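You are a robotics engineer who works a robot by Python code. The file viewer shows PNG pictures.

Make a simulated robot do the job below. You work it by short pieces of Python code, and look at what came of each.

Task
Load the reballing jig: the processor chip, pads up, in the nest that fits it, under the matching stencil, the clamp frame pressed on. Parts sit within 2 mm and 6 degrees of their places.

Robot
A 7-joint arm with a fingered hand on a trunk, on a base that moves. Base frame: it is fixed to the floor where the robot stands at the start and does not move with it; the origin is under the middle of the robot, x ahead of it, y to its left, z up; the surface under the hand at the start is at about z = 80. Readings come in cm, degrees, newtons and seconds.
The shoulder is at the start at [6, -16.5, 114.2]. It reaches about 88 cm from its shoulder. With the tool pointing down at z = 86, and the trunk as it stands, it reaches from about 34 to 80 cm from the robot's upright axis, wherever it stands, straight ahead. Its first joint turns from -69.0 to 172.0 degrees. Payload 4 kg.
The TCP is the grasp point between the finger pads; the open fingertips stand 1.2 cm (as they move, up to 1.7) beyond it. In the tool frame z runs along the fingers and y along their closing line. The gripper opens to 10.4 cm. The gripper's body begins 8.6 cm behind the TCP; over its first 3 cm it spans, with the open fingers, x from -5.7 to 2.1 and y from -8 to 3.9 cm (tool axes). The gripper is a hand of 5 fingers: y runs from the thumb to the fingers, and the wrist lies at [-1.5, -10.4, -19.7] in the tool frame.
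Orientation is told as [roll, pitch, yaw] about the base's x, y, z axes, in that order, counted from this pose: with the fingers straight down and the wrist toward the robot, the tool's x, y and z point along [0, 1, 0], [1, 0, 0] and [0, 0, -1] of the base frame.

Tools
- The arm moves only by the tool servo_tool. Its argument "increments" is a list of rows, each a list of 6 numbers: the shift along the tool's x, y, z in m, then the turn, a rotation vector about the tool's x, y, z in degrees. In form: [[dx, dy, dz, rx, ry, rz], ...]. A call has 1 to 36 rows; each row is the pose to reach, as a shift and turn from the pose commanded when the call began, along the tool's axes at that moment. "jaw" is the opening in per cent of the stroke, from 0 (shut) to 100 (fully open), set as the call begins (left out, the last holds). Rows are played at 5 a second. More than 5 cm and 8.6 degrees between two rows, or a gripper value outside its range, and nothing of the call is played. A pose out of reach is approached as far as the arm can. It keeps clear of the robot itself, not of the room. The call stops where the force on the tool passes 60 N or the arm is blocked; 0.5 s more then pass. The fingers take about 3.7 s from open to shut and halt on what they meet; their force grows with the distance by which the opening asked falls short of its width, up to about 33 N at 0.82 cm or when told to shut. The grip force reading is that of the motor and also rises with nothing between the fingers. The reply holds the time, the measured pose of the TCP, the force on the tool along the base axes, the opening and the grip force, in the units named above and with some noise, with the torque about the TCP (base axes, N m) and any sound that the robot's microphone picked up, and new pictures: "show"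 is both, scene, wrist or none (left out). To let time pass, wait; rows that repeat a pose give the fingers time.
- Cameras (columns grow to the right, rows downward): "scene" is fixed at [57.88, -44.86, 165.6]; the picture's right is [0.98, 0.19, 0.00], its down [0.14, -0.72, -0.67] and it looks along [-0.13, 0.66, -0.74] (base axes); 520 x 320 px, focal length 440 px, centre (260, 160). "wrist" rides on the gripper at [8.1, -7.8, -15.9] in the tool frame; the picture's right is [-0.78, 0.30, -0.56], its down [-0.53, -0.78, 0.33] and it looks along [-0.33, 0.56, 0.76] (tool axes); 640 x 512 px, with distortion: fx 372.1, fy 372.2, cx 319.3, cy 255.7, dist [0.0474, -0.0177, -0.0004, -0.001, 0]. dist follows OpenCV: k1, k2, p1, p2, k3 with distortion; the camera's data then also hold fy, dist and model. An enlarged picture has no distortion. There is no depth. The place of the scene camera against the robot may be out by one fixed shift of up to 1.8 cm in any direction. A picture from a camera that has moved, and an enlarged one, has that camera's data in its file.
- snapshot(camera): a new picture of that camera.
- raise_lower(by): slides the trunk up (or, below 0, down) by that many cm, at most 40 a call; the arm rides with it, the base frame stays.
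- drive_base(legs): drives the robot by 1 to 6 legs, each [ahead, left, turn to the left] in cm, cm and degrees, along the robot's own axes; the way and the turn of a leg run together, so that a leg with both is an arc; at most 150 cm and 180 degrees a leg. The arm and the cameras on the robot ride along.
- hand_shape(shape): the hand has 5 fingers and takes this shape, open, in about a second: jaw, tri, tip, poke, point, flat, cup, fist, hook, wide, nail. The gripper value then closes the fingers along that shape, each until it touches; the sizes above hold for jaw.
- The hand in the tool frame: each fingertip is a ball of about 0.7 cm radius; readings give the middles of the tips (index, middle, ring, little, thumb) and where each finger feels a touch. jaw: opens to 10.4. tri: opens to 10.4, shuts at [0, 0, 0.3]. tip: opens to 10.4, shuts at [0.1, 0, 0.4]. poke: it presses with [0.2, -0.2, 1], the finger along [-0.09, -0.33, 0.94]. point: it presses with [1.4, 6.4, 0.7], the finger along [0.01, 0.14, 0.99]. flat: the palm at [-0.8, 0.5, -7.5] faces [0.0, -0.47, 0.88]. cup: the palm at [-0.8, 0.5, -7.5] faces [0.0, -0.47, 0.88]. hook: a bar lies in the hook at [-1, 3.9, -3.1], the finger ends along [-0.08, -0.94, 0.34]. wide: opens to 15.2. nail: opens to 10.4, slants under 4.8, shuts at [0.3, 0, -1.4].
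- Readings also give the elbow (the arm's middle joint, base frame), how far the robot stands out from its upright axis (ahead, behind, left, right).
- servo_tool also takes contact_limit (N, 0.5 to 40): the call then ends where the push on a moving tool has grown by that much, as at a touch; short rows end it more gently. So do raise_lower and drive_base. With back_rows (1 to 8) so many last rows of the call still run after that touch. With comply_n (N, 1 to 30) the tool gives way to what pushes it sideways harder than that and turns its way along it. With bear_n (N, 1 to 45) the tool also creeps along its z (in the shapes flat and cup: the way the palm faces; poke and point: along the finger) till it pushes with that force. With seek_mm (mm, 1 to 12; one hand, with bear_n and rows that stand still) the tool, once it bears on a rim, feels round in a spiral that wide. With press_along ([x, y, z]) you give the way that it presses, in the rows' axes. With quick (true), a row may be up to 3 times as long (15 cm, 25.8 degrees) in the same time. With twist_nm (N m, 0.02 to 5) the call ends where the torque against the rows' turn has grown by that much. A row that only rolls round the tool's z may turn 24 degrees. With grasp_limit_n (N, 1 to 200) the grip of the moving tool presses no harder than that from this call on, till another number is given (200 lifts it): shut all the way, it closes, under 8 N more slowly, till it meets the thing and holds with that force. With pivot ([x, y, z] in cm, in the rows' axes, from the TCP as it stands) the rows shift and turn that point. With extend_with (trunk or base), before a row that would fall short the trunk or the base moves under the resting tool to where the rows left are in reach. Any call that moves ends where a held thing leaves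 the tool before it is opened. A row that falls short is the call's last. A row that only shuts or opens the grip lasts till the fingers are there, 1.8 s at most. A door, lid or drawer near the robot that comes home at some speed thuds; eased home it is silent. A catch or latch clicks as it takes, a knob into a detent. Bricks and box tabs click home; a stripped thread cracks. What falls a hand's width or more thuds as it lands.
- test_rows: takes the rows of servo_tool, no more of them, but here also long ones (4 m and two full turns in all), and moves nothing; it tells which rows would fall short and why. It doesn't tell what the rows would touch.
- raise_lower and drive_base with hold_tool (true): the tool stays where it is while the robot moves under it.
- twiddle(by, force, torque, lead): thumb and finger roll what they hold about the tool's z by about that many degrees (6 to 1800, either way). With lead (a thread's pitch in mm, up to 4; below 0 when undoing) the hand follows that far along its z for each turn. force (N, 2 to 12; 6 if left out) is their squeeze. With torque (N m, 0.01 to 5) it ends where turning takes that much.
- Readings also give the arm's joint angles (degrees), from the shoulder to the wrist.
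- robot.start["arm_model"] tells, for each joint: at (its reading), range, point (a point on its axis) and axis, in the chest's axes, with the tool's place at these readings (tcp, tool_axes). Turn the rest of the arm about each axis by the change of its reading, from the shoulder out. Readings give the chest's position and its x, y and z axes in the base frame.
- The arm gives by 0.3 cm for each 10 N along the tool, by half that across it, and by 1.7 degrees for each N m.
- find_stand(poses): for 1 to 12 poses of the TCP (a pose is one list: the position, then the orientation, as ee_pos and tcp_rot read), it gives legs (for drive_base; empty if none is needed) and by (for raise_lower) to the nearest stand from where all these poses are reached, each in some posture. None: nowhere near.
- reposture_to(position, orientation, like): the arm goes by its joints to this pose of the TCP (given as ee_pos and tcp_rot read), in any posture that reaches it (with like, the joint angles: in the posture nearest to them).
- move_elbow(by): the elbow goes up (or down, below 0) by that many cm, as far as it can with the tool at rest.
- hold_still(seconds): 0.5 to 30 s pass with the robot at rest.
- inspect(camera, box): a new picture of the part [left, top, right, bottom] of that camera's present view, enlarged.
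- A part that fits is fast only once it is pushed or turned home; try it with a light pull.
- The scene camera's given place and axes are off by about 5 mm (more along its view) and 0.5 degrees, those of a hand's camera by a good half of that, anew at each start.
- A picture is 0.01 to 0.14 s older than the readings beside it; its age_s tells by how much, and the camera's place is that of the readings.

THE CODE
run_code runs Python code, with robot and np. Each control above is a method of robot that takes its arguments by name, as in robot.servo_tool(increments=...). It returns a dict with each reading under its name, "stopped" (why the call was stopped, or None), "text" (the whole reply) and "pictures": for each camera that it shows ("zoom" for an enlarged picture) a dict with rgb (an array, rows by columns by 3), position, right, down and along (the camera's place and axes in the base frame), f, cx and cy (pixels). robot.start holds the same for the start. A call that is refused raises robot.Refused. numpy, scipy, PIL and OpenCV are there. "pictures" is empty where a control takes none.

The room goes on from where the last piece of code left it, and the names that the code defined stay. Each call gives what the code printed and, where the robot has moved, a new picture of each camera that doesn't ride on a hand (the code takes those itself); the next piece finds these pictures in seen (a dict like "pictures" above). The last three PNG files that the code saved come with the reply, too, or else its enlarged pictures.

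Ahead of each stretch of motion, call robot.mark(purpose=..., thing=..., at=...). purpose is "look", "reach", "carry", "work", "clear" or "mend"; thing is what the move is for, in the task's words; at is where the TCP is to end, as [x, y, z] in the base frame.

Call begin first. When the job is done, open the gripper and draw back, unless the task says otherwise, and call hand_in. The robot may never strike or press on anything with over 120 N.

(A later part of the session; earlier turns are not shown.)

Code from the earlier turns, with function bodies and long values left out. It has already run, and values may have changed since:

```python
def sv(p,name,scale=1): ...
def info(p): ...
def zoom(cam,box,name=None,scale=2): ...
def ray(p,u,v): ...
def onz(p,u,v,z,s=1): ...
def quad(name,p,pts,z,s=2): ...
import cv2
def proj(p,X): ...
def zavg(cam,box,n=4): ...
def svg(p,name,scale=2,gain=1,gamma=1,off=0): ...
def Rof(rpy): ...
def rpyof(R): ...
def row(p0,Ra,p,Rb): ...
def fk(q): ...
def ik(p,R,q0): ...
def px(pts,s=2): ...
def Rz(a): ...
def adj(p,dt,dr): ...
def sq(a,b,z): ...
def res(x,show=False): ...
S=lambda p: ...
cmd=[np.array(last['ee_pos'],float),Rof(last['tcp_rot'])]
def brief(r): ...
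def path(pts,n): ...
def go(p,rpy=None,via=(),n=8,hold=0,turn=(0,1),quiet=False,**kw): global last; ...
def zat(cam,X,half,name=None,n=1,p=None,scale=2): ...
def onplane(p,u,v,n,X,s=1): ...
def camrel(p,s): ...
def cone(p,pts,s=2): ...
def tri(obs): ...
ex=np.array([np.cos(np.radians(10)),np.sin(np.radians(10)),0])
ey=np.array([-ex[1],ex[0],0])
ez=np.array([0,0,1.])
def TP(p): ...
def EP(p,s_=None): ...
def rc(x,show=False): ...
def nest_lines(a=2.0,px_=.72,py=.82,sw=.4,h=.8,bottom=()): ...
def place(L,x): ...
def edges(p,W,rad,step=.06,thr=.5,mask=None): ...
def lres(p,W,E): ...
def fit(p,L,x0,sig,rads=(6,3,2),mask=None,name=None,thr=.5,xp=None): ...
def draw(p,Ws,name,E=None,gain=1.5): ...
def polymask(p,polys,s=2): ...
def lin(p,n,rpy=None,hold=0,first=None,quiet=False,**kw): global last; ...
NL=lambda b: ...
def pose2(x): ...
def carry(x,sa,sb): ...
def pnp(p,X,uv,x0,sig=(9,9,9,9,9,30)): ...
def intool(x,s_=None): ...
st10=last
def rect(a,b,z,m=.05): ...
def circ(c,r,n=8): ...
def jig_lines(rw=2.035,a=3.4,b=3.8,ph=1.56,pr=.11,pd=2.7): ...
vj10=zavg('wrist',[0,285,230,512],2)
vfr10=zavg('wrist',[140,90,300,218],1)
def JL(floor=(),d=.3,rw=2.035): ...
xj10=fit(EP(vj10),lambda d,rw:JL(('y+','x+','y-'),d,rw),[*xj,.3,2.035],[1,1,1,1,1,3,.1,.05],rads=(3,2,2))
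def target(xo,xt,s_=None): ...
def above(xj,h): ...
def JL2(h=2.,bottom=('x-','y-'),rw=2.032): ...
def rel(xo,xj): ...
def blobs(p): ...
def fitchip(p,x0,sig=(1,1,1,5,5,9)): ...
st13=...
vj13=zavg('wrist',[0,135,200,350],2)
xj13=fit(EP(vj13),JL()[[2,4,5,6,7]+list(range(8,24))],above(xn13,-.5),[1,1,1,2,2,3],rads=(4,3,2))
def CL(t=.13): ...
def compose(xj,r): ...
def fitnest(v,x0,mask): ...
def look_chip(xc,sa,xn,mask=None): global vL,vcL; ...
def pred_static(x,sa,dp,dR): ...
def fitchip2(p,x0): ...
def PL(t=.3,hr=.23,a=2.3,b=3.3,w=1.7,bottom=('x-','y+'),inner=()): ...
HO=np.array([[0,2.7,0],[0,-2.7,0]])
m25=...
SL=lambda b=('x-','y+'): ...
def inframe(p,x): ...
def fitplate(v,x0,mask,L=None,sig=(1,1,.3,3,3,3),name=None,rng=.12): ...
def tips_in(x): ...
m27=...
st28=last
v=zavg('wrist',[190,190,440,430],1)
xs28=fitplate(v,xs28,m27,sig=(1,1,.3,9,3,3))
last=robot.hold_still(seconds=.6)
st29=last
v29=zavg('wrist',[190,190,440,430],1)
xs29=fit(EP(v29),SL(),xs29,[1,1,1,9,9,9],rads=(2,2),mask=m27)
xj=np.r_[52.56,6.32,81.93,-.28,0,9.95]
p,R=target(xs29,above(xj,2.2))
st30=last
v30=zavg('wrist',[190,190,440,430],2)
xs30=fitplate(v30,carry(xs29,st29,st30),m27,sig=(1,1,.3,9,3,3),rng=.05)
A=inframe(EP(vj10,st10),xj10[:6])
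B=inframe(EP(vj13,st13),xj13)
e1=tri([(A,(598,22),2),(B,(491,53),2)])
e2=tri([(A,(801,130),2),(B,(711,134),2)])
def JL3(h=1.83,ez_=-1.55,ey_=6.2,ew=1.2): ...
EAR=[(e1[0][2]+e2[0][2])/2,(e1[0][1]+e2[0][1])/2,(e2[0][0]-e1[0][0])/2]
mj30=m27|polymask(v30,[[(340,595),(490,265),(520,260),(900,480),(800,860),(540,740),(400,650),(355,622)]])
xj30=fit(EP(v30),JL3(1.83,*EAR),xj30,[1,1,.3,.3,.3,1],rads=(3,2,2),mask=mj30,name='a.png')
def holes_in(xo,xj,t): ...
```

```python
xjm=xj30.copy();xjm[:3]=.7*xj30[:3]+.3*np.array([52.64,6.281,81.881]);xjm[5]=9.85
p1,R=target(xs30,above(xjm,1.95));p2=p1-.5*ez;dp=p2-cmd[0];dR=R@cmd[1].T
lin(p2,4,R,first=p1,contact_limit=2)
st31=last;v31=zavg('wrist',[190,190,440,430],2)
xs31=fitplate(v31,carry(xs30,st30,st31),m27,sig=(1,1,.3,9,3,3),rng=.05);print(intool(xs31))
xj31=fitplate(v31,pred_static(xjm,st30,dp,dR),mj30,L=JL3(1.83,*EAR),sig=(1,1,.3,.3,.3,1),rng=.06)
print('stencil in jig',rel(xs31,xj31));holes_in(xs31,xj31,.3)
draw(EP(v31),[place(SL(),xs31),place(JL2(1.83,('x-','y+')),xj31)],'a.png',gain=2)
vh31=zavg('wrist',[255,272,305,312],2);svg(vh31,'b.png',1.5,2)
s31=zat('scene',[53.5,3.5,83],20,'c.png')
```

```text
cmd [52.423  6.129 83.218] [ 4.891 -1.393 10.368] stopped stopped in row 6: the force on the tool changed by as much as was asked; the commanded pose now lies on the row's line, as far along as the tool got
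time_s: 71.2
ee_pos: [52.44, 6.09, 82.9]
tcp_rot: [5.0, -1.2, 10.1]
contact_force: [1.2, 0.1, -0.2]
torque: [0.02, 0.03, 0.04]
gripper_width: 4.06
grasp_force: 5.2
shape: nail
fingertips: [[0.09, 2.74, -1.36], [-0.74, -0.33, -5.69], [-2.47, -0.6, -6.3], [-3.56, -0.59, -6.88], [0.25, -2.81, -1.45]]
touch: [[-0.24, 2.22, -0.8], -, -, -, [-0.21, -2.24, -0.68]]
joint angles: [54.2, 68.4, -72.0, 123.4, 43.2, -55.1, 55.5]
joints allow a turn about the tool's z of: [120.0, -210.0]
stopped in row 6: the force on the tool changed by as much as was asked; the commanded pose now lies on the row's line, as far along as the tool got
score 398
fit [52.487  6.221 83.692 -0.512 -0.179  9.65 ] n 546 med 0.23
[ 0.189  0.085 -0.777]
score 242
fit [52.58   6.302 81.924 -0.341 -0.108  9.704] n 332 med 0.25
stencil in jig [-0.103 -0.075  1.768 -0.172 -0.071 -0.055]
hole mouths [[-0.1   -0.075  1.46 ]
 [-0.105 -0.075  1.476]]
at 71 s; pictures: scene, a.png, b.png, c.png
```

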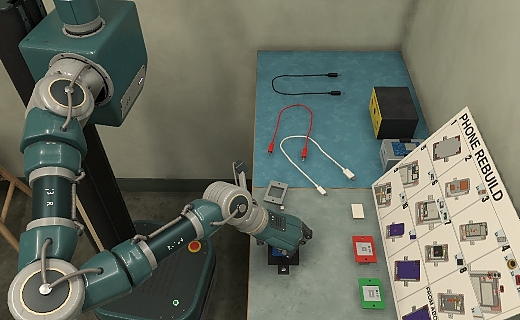

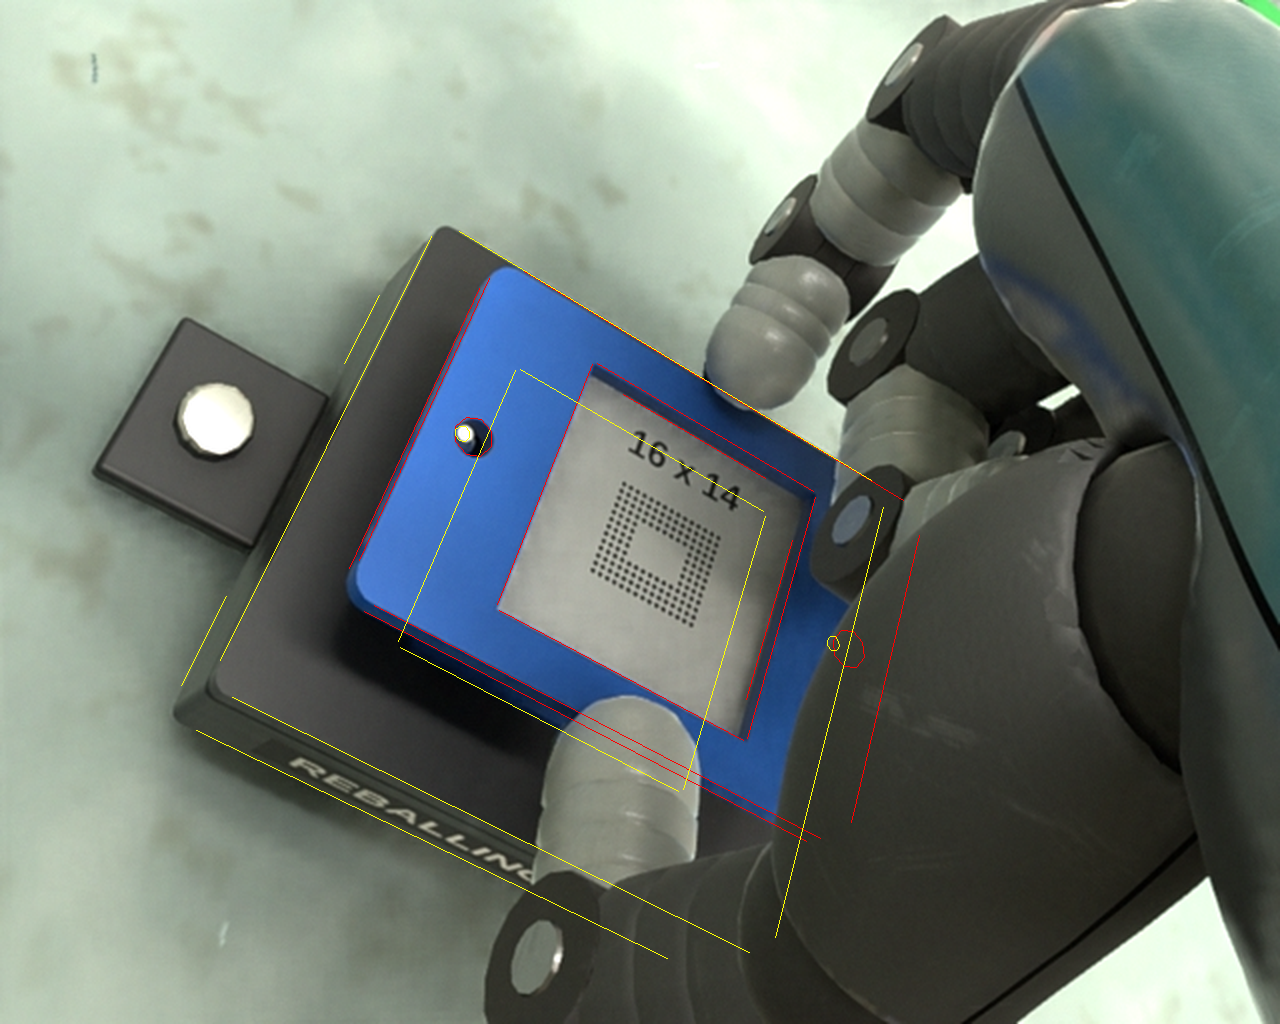

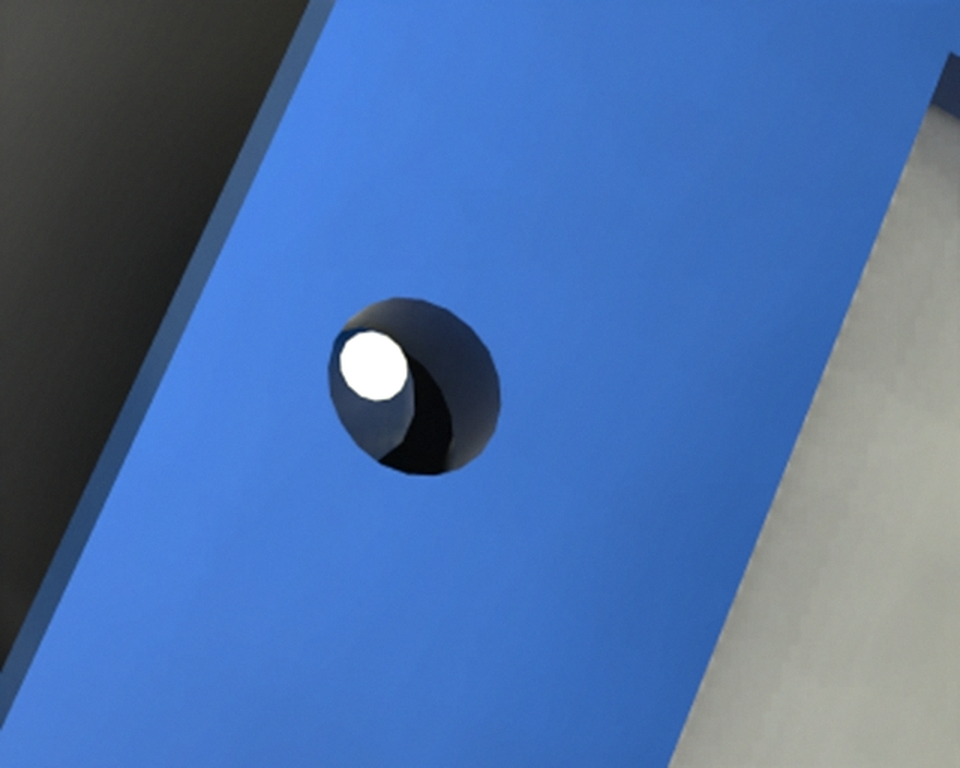

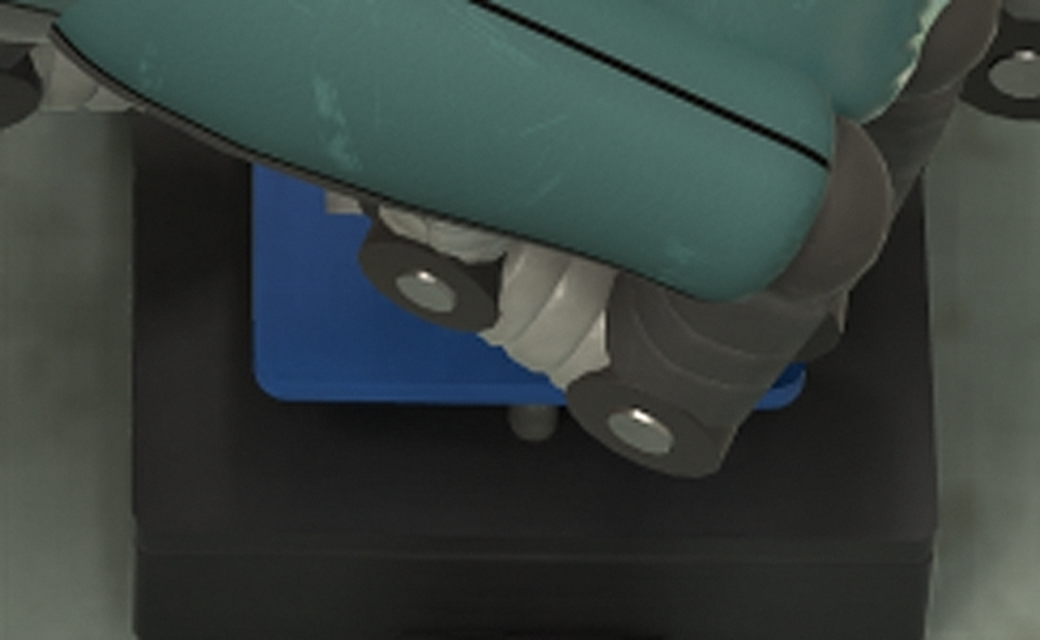

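```python
p1=cmd[0]+.09*ex+.07*ey-.1*ez;p2=p1-1.05*ez;c0=cmd[0].copy()
lin(p2,9,first=p1,contact_limit=2.5)
st32=last;v32=zavg('wrist',[190,190,440,430],2)
xs32=fitplate(v32,carry(xs31,st31,st32),m27,sig=(1,1,.3,9,3,3),rng=.05);print(intool(xs32))
xj32=fitplate(v32,xj31,mj30,L=JL3(1.83,*EAR),sig=(1,1,.1,.3,.3,1),rng=.08)
print('stencil in jig',rel(xs32,xj32))
draw(EP(v32),[place(SL(),xs32),place(JL2(1.83,('x-','y+')),xj32)],'a.png',gain=2)
s32=zat('scene',[53.5,3.5,83],20,'c.png')
```

```text
cmd [52.499  6.213 82.308] [ 4.891 -1.393 10.368] stopped stopped in row 11: the force on the tool changed by as much as was asked; the commanded pose now lies on the row's line, as far along as the tool got
time_s: 73.9
ee_pos: [52.58, 6.2, 81.99]
tcp_rot: [5.0, -1.2, 10.1]
contact_force: [0.2, 0.2, -0.4]
torque: [-0.01, 0.04, -0.01]
gripper_width: 4.02
grasp_force: 5.0
shape: nail
fingertips: [[0.21, 2.73, -1.32], [-0.74, -0.33, -5.69], [-2.5, -0.49, -6.32], [-3.56, -0.59, -6.88], [0.06, -2.82, -1.5]]
touch: [[-0.31, 2.29, -0.69], -, -, -, [-0.27, -2.35, -0.65]]
joint angles: [53.2, 67.9, -72.3, 122.7, 41.8, -54.4, 56.0]
joints allow a turn about the tool's z of: [120.0, -210.0]
stopped in row 11: the force on the tool changed by as much as was asked; the commanded pose now lies on the row's line, as far along as the tool got
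score 455
fit [52.644  6.315 82.739 -0.638  0.317 10.446] n 522 med 0.01
[ 0.167  0.099 -0.736]
score 274
fit [52.67   6.32  81.868 -0.358 -0.143  9.711] n 382 med 0.25
stencil in jig [-0.024 -0.005  0.871 -0.279  0.455  0.738]
at 74 s; pictures: scene, a.png, c.png
```

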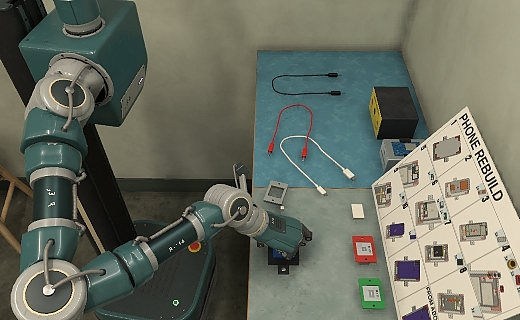

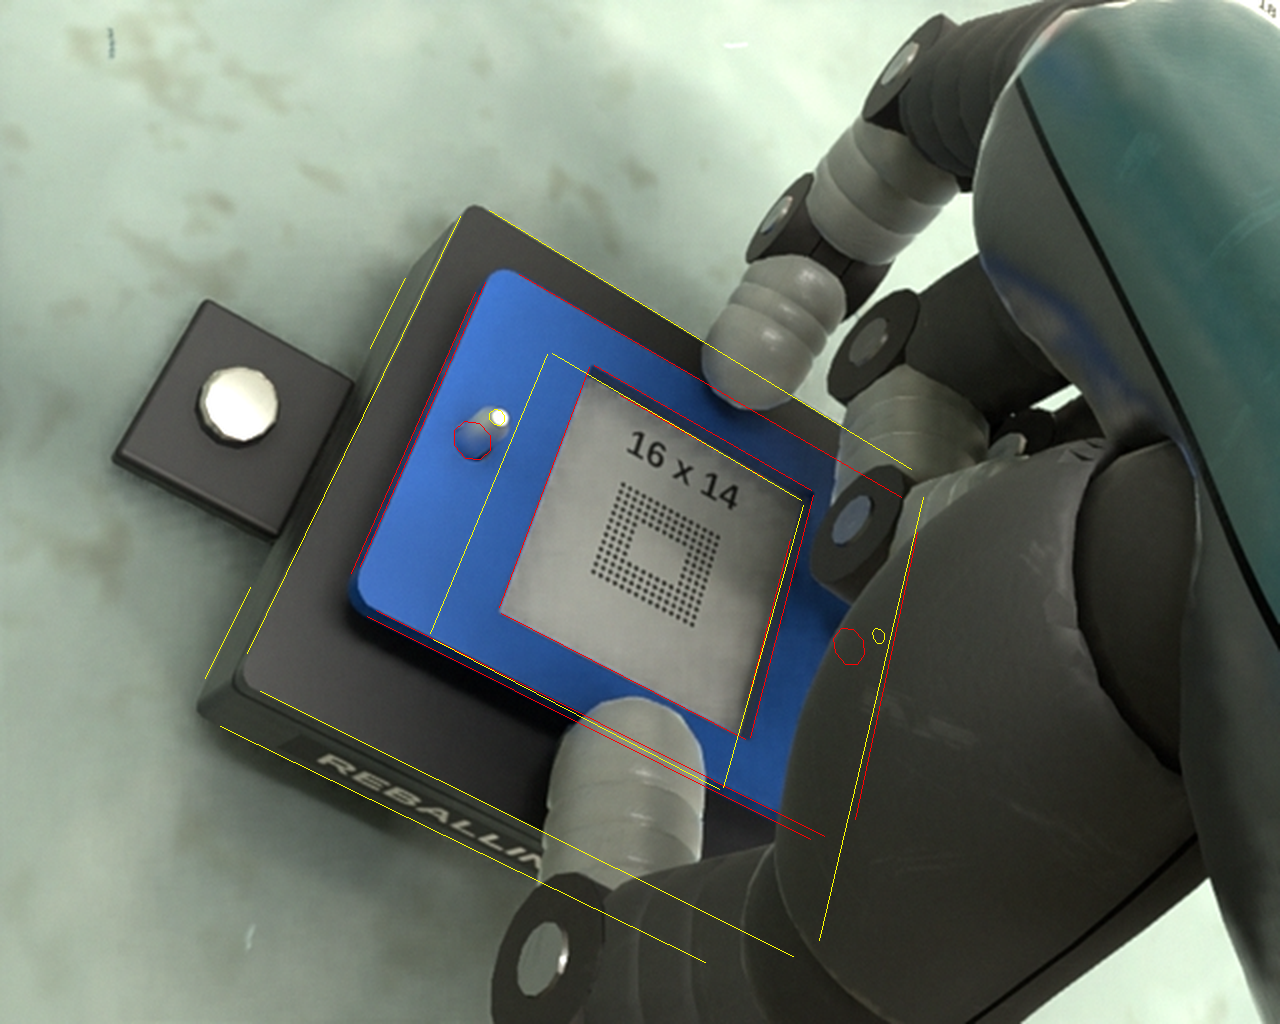

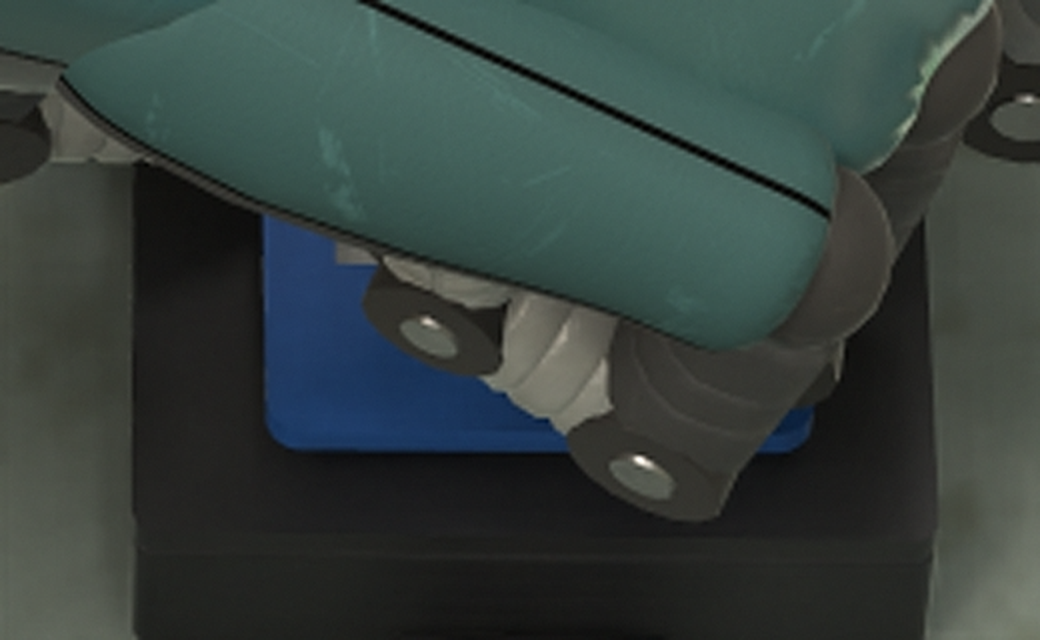

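```python
xf10=pnp(EP(vfr10,st10),np.r_[sq(1.7,1.7,0),HO],[(652,219),(943,551),(664,748),(337,387),(877,338),(402,631)],[48.5,21.7,80.8,0,0,-6.6],(9,9,9,.3,.3,30))
xf10=fit(EP(vfr10,st10),lambda t,hr,a,w:PL(t,hr,a,3.3,w,('x+','y-'),('x-','y+')),[*xf10,.8,.22,2.3,1.7],[1,1,1,1,1,3,.1,.05,.1,.1],rads=(4,3,2))
robot.mark(purpose='clear',thing='the stencil',at=[52.6,6.4,84.0])
lin(cmd[0].copy(),1,jaw=47,quiet=True)
fx=Rz(xf10[5])[:,0];fy=Rz(xf10[5])[:,1]
g=xf10[:3]+[0,-.1,0];g[2]=82.2
print(robot.test_rows(increments=[row(cmd[0],cmd[1],g+3*ez,Rof([0,-1.5,xf10[5]])),row(cmd[0],cmd[1],g-2.6*ez,Rof([0,-1.5,xf10[5]]))])['text'])
go(cmd[0]+[0,.1,1.3],n=2,quiet=True)
robot.mark(purpose='reach',thing='the clamp frame',at=[float(g[0]),float(g[1]),79.5])
go(g,[-.3,-1.6,xf10[5]],via=[cmd[0]+[-.4,2,1.5]],n=8)
st33=last;v33=zavg('wrist',[190,190,440,430],2)
FL=lambda:PL(.8,xf10[7],2.3,3.3,1.7,('x-','y+'),('x+','y-'))
xf33=fitplate(v33,xf10[:6],m25,L=FL(),name='a.png');print(intool(xf33));tips_in(xf33)
sj33=zat('scene',[53,6,82.3],24,'c.png',n=2)
```

```text
fit [48.461 21.987 80.712  0.203 -0.261 -6.657  0.795  0.226  2.301  1.693] n 825 med 0.0
every row is in reach
fingertips at the last pose, as now bent (base frame): [[51.6, 21.6, 80.6], [48.0, 21.1, 83.9], [47.5, 19.5, 85.1], [47.2, 18.3, 85.6], [45.4, 22.4, 80.6]]
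cmd [48.461 21.887 82.2  ] [-0.3   -1.6   -6.657] stopped None
time_s: 78.2
ee_pos: [48.51, 21.94, 81.89]
tcp_rot: [-0.2, -1.8, -6.6]
contact_force: [-0.5, 0.6, 0.2]
torque: [-0.01, 0.02, 0.02]
gripper_width: 4.94
grasp_force: 0.1
shape: nail
fingertips: [[0.09, 3.1, -1.32], [-0.8, -0.47, -4.7], [-2.46, -0.71, -5.47], [-3.61, -0.79, -6.17], [0.14, -3.21, -1.41]]
joint angles: [52.9, 33.9, -77.5, 126.6, 20.2, -99.9, 86.0]
joints allow a turn about the tool's z of: [20.0, -260.0]
score 634
fit [48.32  21.896 80.678 -0.379 -0.132 -6.894] n 686 med 0.25
[-0.061 -0.222  1.205]
tip [3.246 0.159 2.622]
tip [-3.064  0.178  2.528]
at 78 s; pictures: scene, a.png, c.png
```

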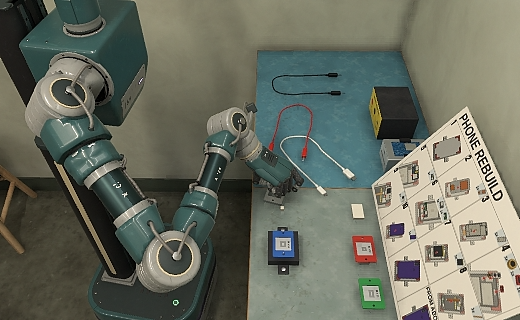

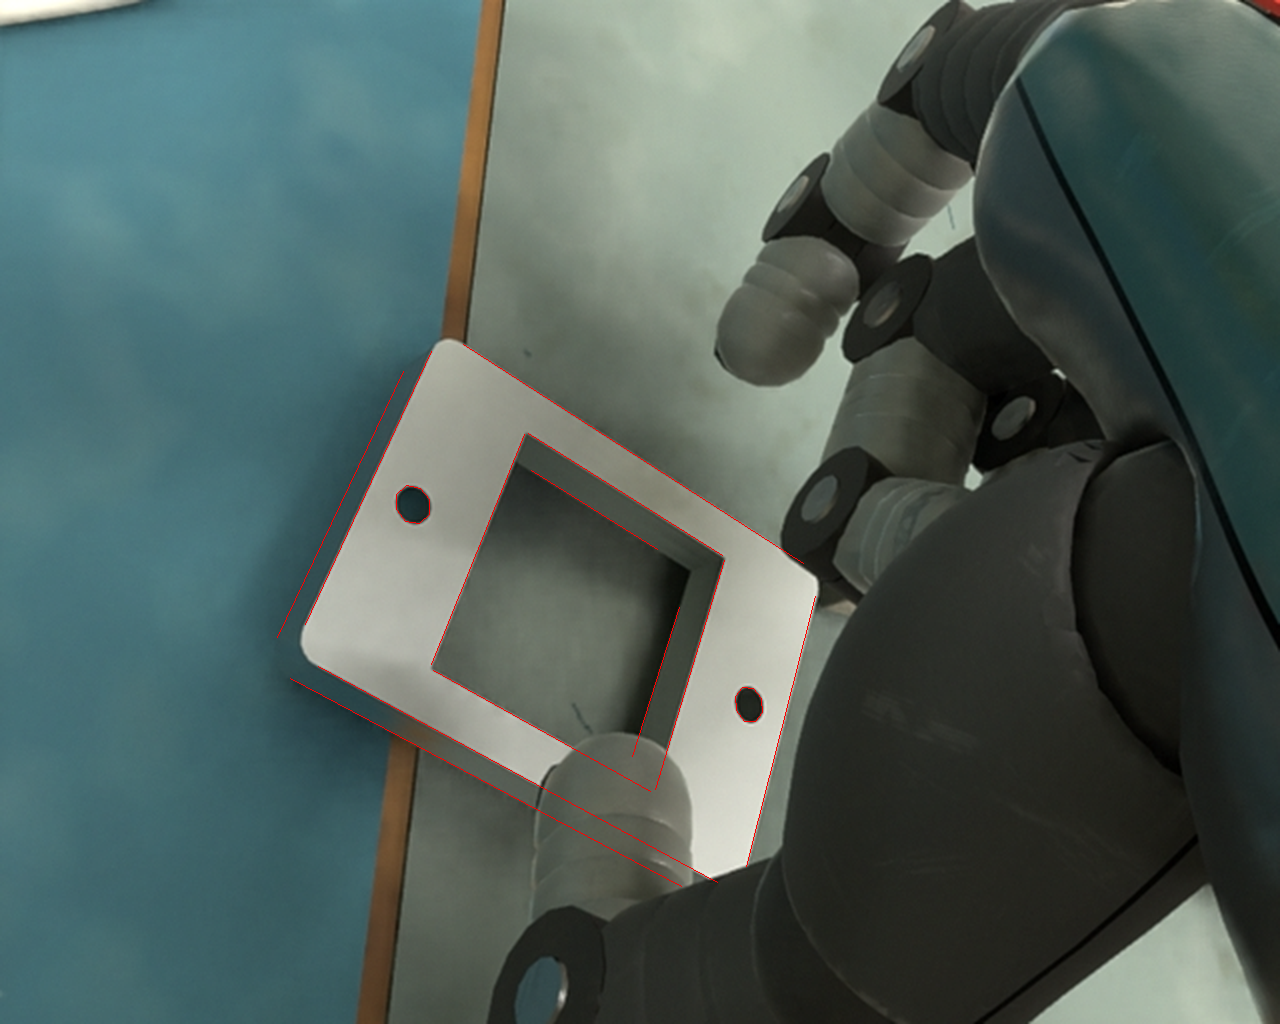

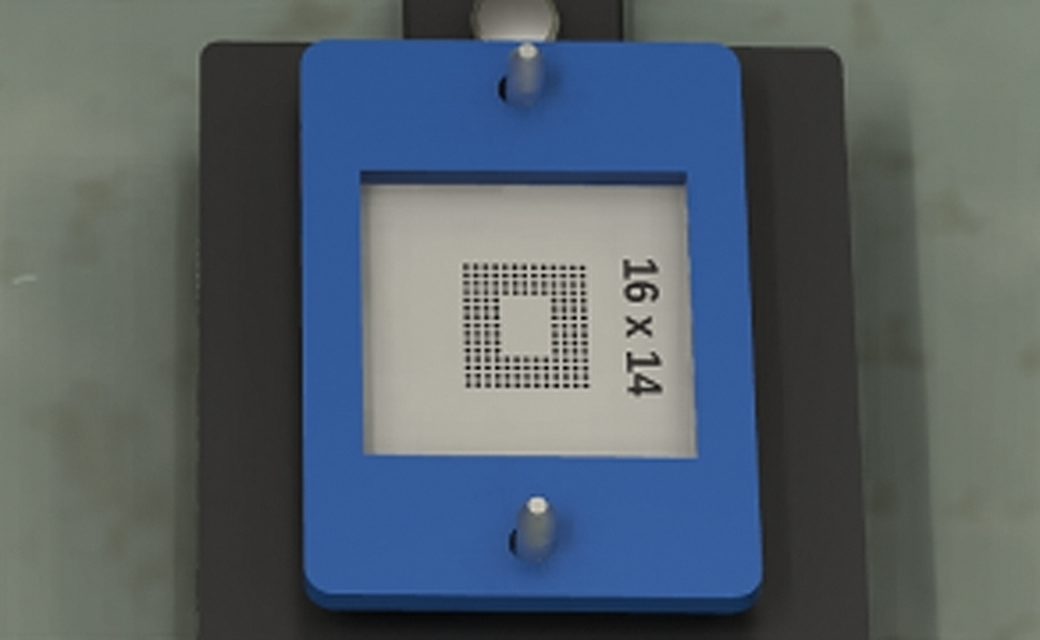

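```python
dp=-.17*fx-.03*fy-2.38*ez
go(cmd[0]+dp,[-.45,-.8,-6.9],via=[cmd[0]+dp*[1,1,.35]],n=6,contact_limit=2.5)
st34=last;v34=zavg('wrist',[190,190,440,430],2)
xf34=fitplate(v34,xf33,m25,L=FL(),name='a.png');print(intool(xf34));tips_in(xf34)
```

```text
cmd [48.288 21.877 79.82 ] [-0.45 -0.8  -6.9 ] stopped None
time_s: 79.7
ee_pos: [48.29, 21.94, 79.5]
tcp_rot: [-0.3, -0.5, -7.0]
contact_force: [0.3, 0.6, 0.8]
torque: [0.0, 0.01, 0.0]
gripper_width: 4.94
grasp_force: 0.1
shape: nail
fingertips: [[0.09, 3.1, -1.32], [-0.8, -0.47, -4.7], [-2.46, -0.71, -5.47], [-3.61, -0.79, -6.17], [0.14, -3.21, -1.41]]
joint angles: [51.6, 33.9, -79.6, 124.4, 19.0, -97.5, 87.2]
joints allow a turn about the tool's z of: [70.0, -260.0]
score 529
fit [48.329 21.888 80.647 -0.18  -0.079 -6.88 ] n 619 med 0.25
[-0.052  0.055 -1.146]
tip [3.044 0.136 0.196]
tip [-3.266  0.2    0.239]
at 80 s; pictures: scene, a.png
```

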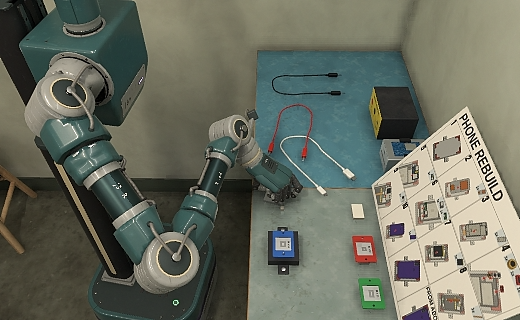

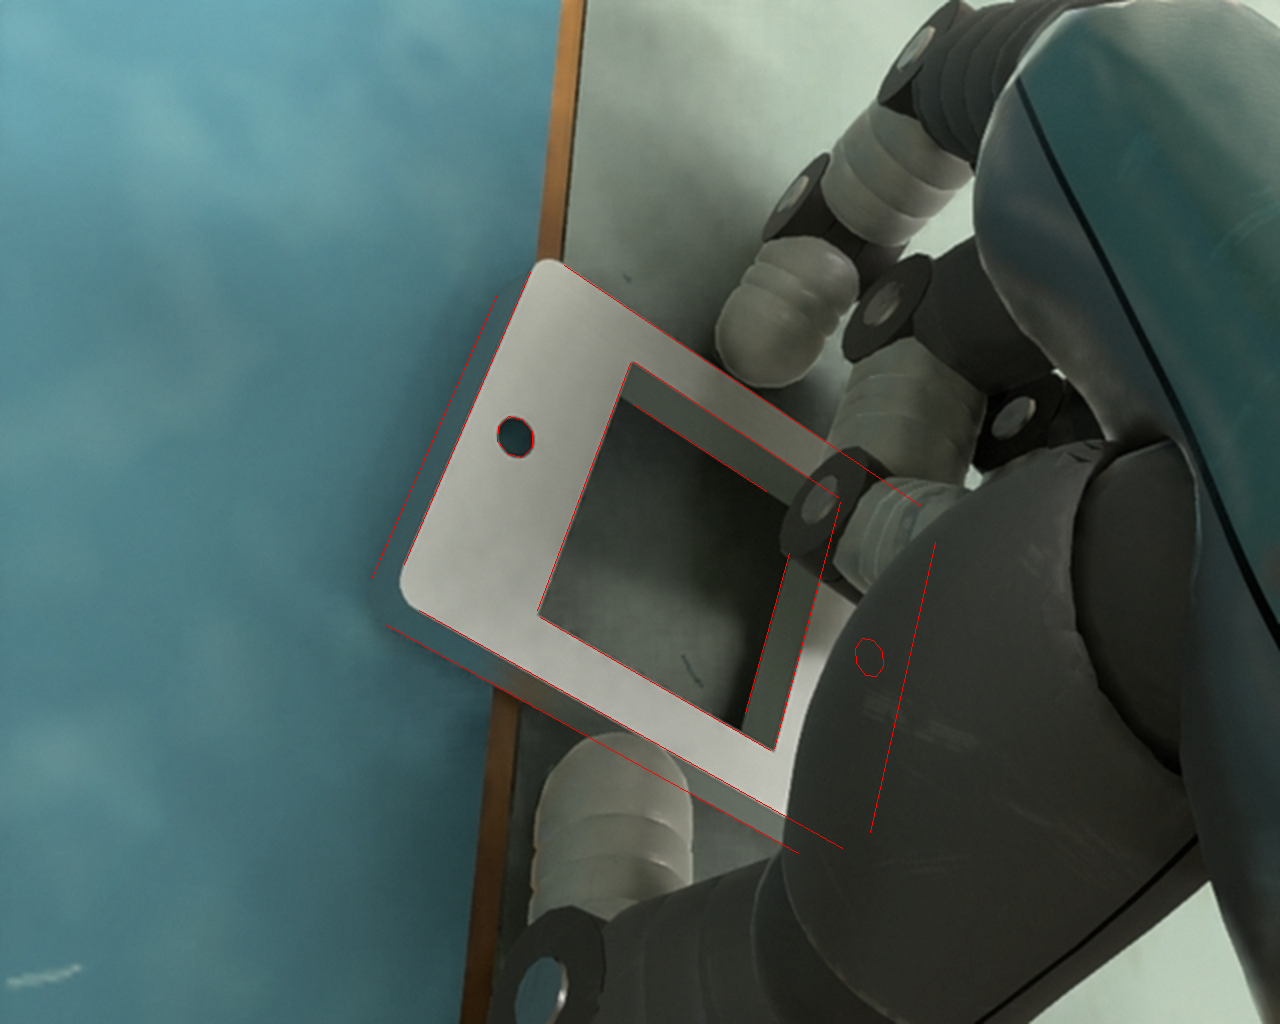

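```python
lin(cmd[0]-.08*ez,1,hold=2,jaw=0,grasp_limit_n=10)
st35=last;v35=zavg('wrist',[190,190,440,430],1)
xf35=fitplate(v35,xf34,m27,L=FL());print(intool(xf35));tips_in(xf35)
robot.mark(purpose='carry',thing='the clamp frame, onto the pins',at=[52.6,6.3,82.8])
lin(cmd[0]+1.0*ez,3)
st36=last;v36=zavg('wrist',[190,190,440,430],1)
xf36=fitplate(v36,carry(xf35,st35,st36),m27,L=FL(),sig=(1,1,.5,9,3,3),name='a.png');print(intool(xf36));tips_in(xf36)
```

```text
cmd [48.288 21.877 79.74 ] [-0.45 -0.8  -6.9 ] stopped None
time_s: 81.2
ee_pos: [48.47, 21.78, 79.41]
tcp_rot: [-0.2, -0.5, -6.8]
contact_force: [-0.6, 0.2, 0.0]
mean force: [-0.08, 0.28, 0.34]
torque: [0.02, 0.02, 0.01]
gripper_width: 4.12
grasp_force: 10.5
shape: nail
fingertips: [[0.18, 2.75, -1.45], [-0.84, -0.4, -5.53], [-2.42, -0.71, -6.29], [-3.54, -0.75, -6.76], [0.06, -2.78, -1.48]]
touch: [[0.12, 2.24, -1.26], -, -, -, [-0.02, -2.34, -1.19]]
joint angles: [51.5, 34.0, -79.7, 124.4, 19.0, -97.3, 87.2]
joints allow a turn about the tool's z of: [70.0, -260.0]
score 495
fit [48.542 21.772 80.655 -0.126 -0.024 -6.943] n 572 med 0.25
[-0.004  0.083 -1.245]
tip [2.665 0.191 0.227]
tip [-2.865  0.057  0.211]
cmd [48.288 21.877 80.74 ] [-0.45 -0.8  -6.9 ] stopped None
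time_s: 82.1
ee_pos: [48.3, 21.99, 80.44]
tcp_rot: [-0.2, -0.6, -6.8]
contact_force: [0.5, -0.5, 0.2]
torque: [-0.03, 0.01, -0.02]
gripper_width: 4.16
grasp_force: 9.8
shape: nail
fingertips: [[0.18, 2.75, -1.45], [-0.83, -0.2, -5.92], [-2.48, -0.57, -6.59], [-3.76, -0.46, -7.01], [0.17, -2.81, -1.49]]
touch: [[0.09, 2.35, -1.27], -, -, -, [0.01, -2.2, -1.23]]
joint angles: [52.2, 33.7, -78.8, 125.2, 20.0, -98.6, 86.9]
joints allow a turn about the tool's z of: [20.0, -260.0]
score 466
fit [48.361 22.008 81.693 -0.453 -0.178 -7.201] n 579 med 0.23
[ 0.021  0.071 -1.252]
tip [2.676 0.177 0.219]
tip [-2.884  0.128  0.217]
at 82 s; pictures: scene, a.png
```

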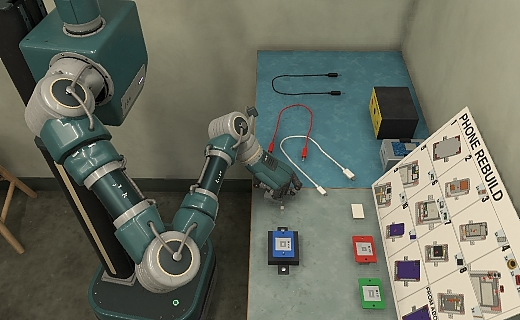

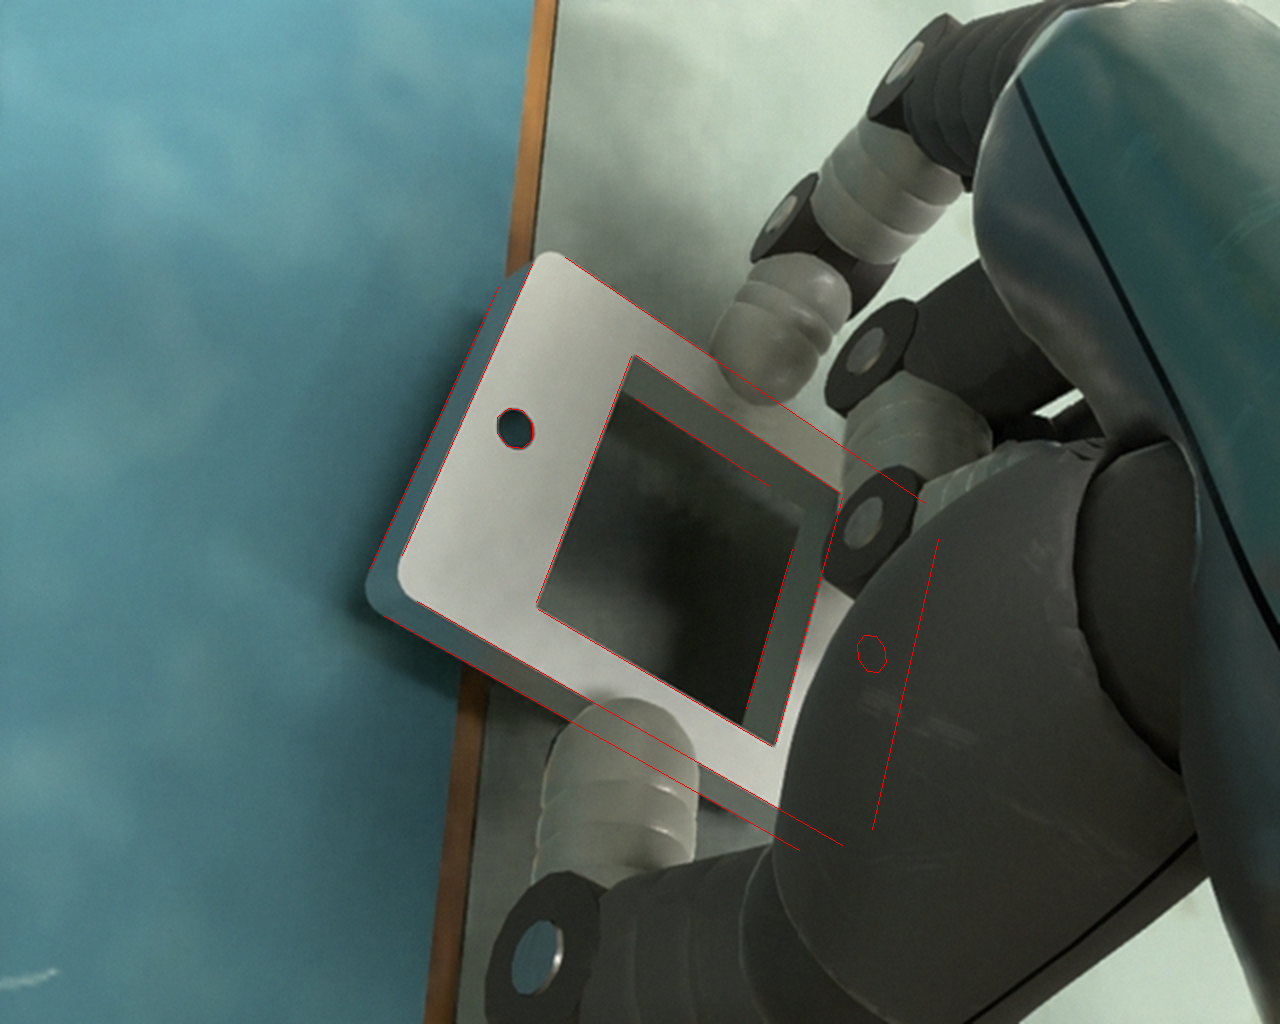

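```python
xj=np.r_[52.60,6.31,81.93,-.33,-.1,9.8]
p,R=target(xf36,above(xj,2.7));p+=[0,.06,0];print(p,rpyof(R))
go(p,R,via=[cmd[0]+[0,-.5,3.9],p+[0,.5,1.2]],n=11)
st37=last;v37=zavg('wrist',[190,190,440,430],2)
xf37=fitplate(v37,carry(xf36,st36,st37),m27,L=FL(),sig=(1,1,.5,9,3,3),rng=.05);print(intool(xf37))
def objmask(v,x,a,b,t):
    P=np.r_[sq(a,b,0),sq(a,b,-t)];U=proj(EP(v),place(P,x));m=np.zeros(v['rgb'].shape[:2],'uint8')
    cv2.fillConvexPoly(m,cv2.convexHull(U.astype('int32')),1);return cv2.dilate(m,np.ones((7,7),'uint8'))>0
JL4=JL3(1.83,*EAR)[2:]
def jigmask(v,xf,xj): return m27|objmask(v,xf,2.3,3.3,.8)|objmask(v,above(xj,.82),2.35,3.35,.3)
xj37=fitplate(v37,xj,jigmask(v37,xf37,xj),L=JL4,sig=(1,1,.1,.3,.3,1),rng=.08)
xs37=fitplate(v37,compose(xj37,[-.03,0,.82,0,0,.3]),m27|objmask(v37,xf37,2.3,3.3,.8),sig=(1,1,.03,.1,.1,1),rng=.03)
print('frame in jig',rel(xf37,xj37),'stencil',rel(xs37,xj37));holes_in(xf37,xj37,.8)
draw(EP(v37),[place(FL(),xf37),place(JL2(1.83,('x-','y+')),xj37)],'a.png',gain=1.5)
s37=zat('scene',[53.5,3.5,83],20,'c.png')
```

```text
[52.526  6.238 83.677] [-0.326 -0.723 10.1  ]
cmd [52.526  6.238 83.677] [-0.326 -0.723 10.1  ] stopped None
time_s: 84.6
ee_pos: [52.53, 6.17, 83.35]
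tcp_rot: [-0.1, -0.7, 10.1]
contact_force: [-0.2, 0.1, -1.3]
torque: [-0.02, 0.02, -0.01]
gripper_width: 4.16
grasp_force: 10.4
shape: nail
fingertips: [[0.18, 2.75, -1.45], [-0.83, -0.2, -5.92], [-2.48, -0.57, -6.59], [-3.76, -0.46, -7.01], [0.17, -2.81, -1.49]]
touch: [[0.09, 2.27, -1.34], -, -, -, [0.06, -2.24, -1.21]]
joint angles: [54.4, 65.7, -70.9, 124.7, 40.1, -62.8, 55.4]
joints allow a turn about the tool's z of: [120.0, -220.0]
score 494
fit [52.582  6.204 84.601 -0.413 -0.29   9.65 ] n 574 med 0.24
[ 0.022  0.073 -1.251]
score 220
fit [52.639  6.246 81.857 -0.341 -0.302  9.99 ] n 335 med 0.25
score 190
fit [52.595  6.241 82.68  -0.336 -0.243 10.165] n 210 med 0.25
frame in jig [-0.049 -0.048  2.744 -0.074  0.013 -0.34 ] stencil [-0.04  -0.002  0.823  0.006  0.057  0.175]
hole mouths [[-0.033 -0.049  1.941]
 [-0.065 -0.049  1.948]]
at 85 s; pictures: scene, a.png, c.png
```

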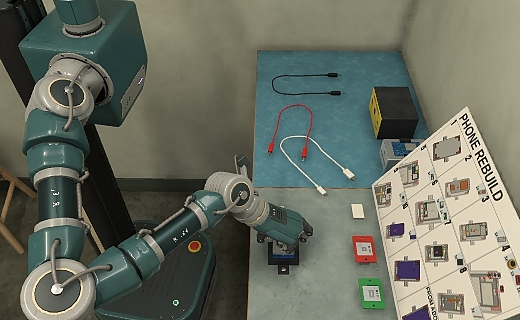

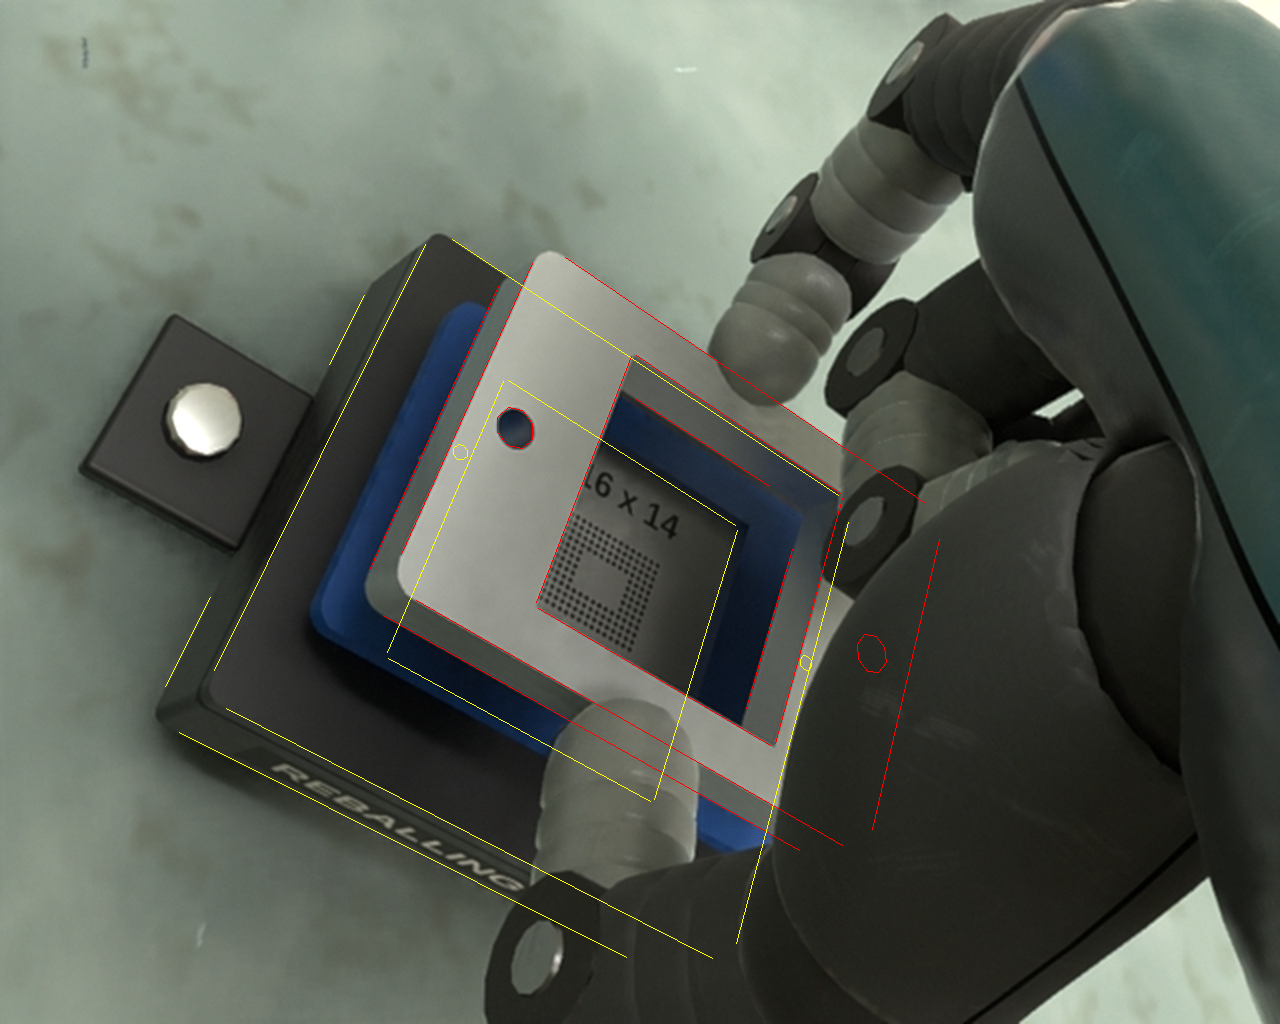

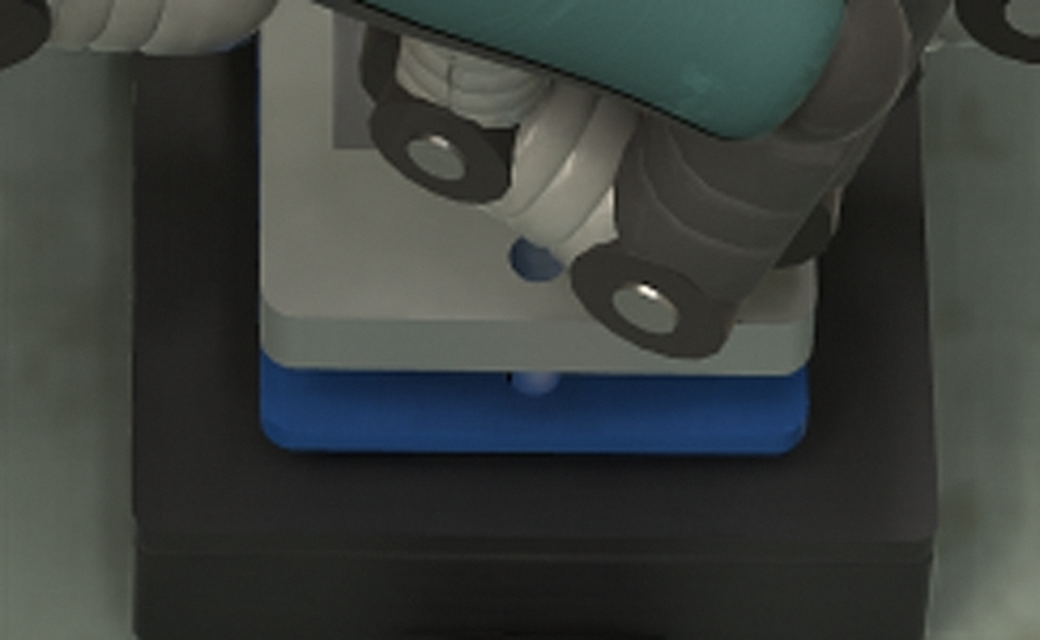

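```python
R=Rz(.25)@cmd[1];p1=cmd[0]+.035*ex+.035*ey-.3*ez;p2=p1-1.05*ez
lin(p2,9,R,first=p1,contact_limit=4)
def look_frame(xf,sa,xj,held=True,mask=None):
    global vF
    mask=m27 if mask is None else mask
    v=vF=zavg('wrist',[190,190,440,430],2)
    a=fitplate(v,carry(xf,sa,last) if held else xf,mask,L=FL(),sig=(1,1,.5,9,3,3),rng=.08);print('in tool',intool(a))
    b=fitplate(v,xj,mask|jigmask(v,a,xj),L=JL4,sig=(1,1,.1,.3,.3,1),rng=.08)
    print('frame in jig',rel(a,b));holes_in(a,b,.8)
    draw(EP(v),[place(FL(),a),place(JL2(1.83,('x-','y+')),b)],'a.png',gain=1.5);zat('scene',[53.5,3.5,83],20,'c.png');return a,b,last
xf38,xj38,st38=look_frame(xf37,st37,xj37)
```

```text
cmd [52.554  6.279 82.597] [-0.326 -0.723 10.35 ] stopped stopped in row 10: the force on the tool changed by as much as was asked; the commanded pose now lies on the row's line, as far along as the tool got
time_s: 87.2
ee_pos: [52.55, 6.29, 82.27]
tcp_rot: [-0.1, -0.6, 10.5]
contact_force: [-2.6, -0.9, -2.0]
torque: [-0.02, -0.02, -0.01]
gripper_width: 4.08
grasp_force: 10.1
shape: nail
fingertips: [[0.18, 2.75, -1.45], [-0.83, -0.2, -5.92], [-2.51, -0.47, -6.49], [-3.76, -0.46, -7.01], [0.08, -2.88, -1.54]]
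touch: [[0.07, 2.34, -1.21], -, -, -, [0.01, -2.32, -1.21]]
joint angles: [53.3, 65.2, -71.3, 123.8, 39.0, -61.7, 55.3]
joints allow a turn about the tool's z of: [120.0, -210.0]
heard: snap
stopped in row 10: the force on the tool changed by as much as was asked; the commanded pose now lies on the row's line, as far along as the tool got
score 503
fit [52.573  6.283 83.523 -0.034 -0.036 10.817] n 573 med 0.24
in tool [-0.013  0.034 -1.253]
score 218
fit [52.567  6.326 81.927 -1.747 -0.231  9.756] n 317 med 0.25
frame in jig [ 0.005 -0.092  1.594  1.717  0.162  1.066]
hole mouths [[-0.048 -0.069  0.875]
 [ 0.052 -0.066  0.713]]
at 87 s; pictures: scene, a.png, c.png
```

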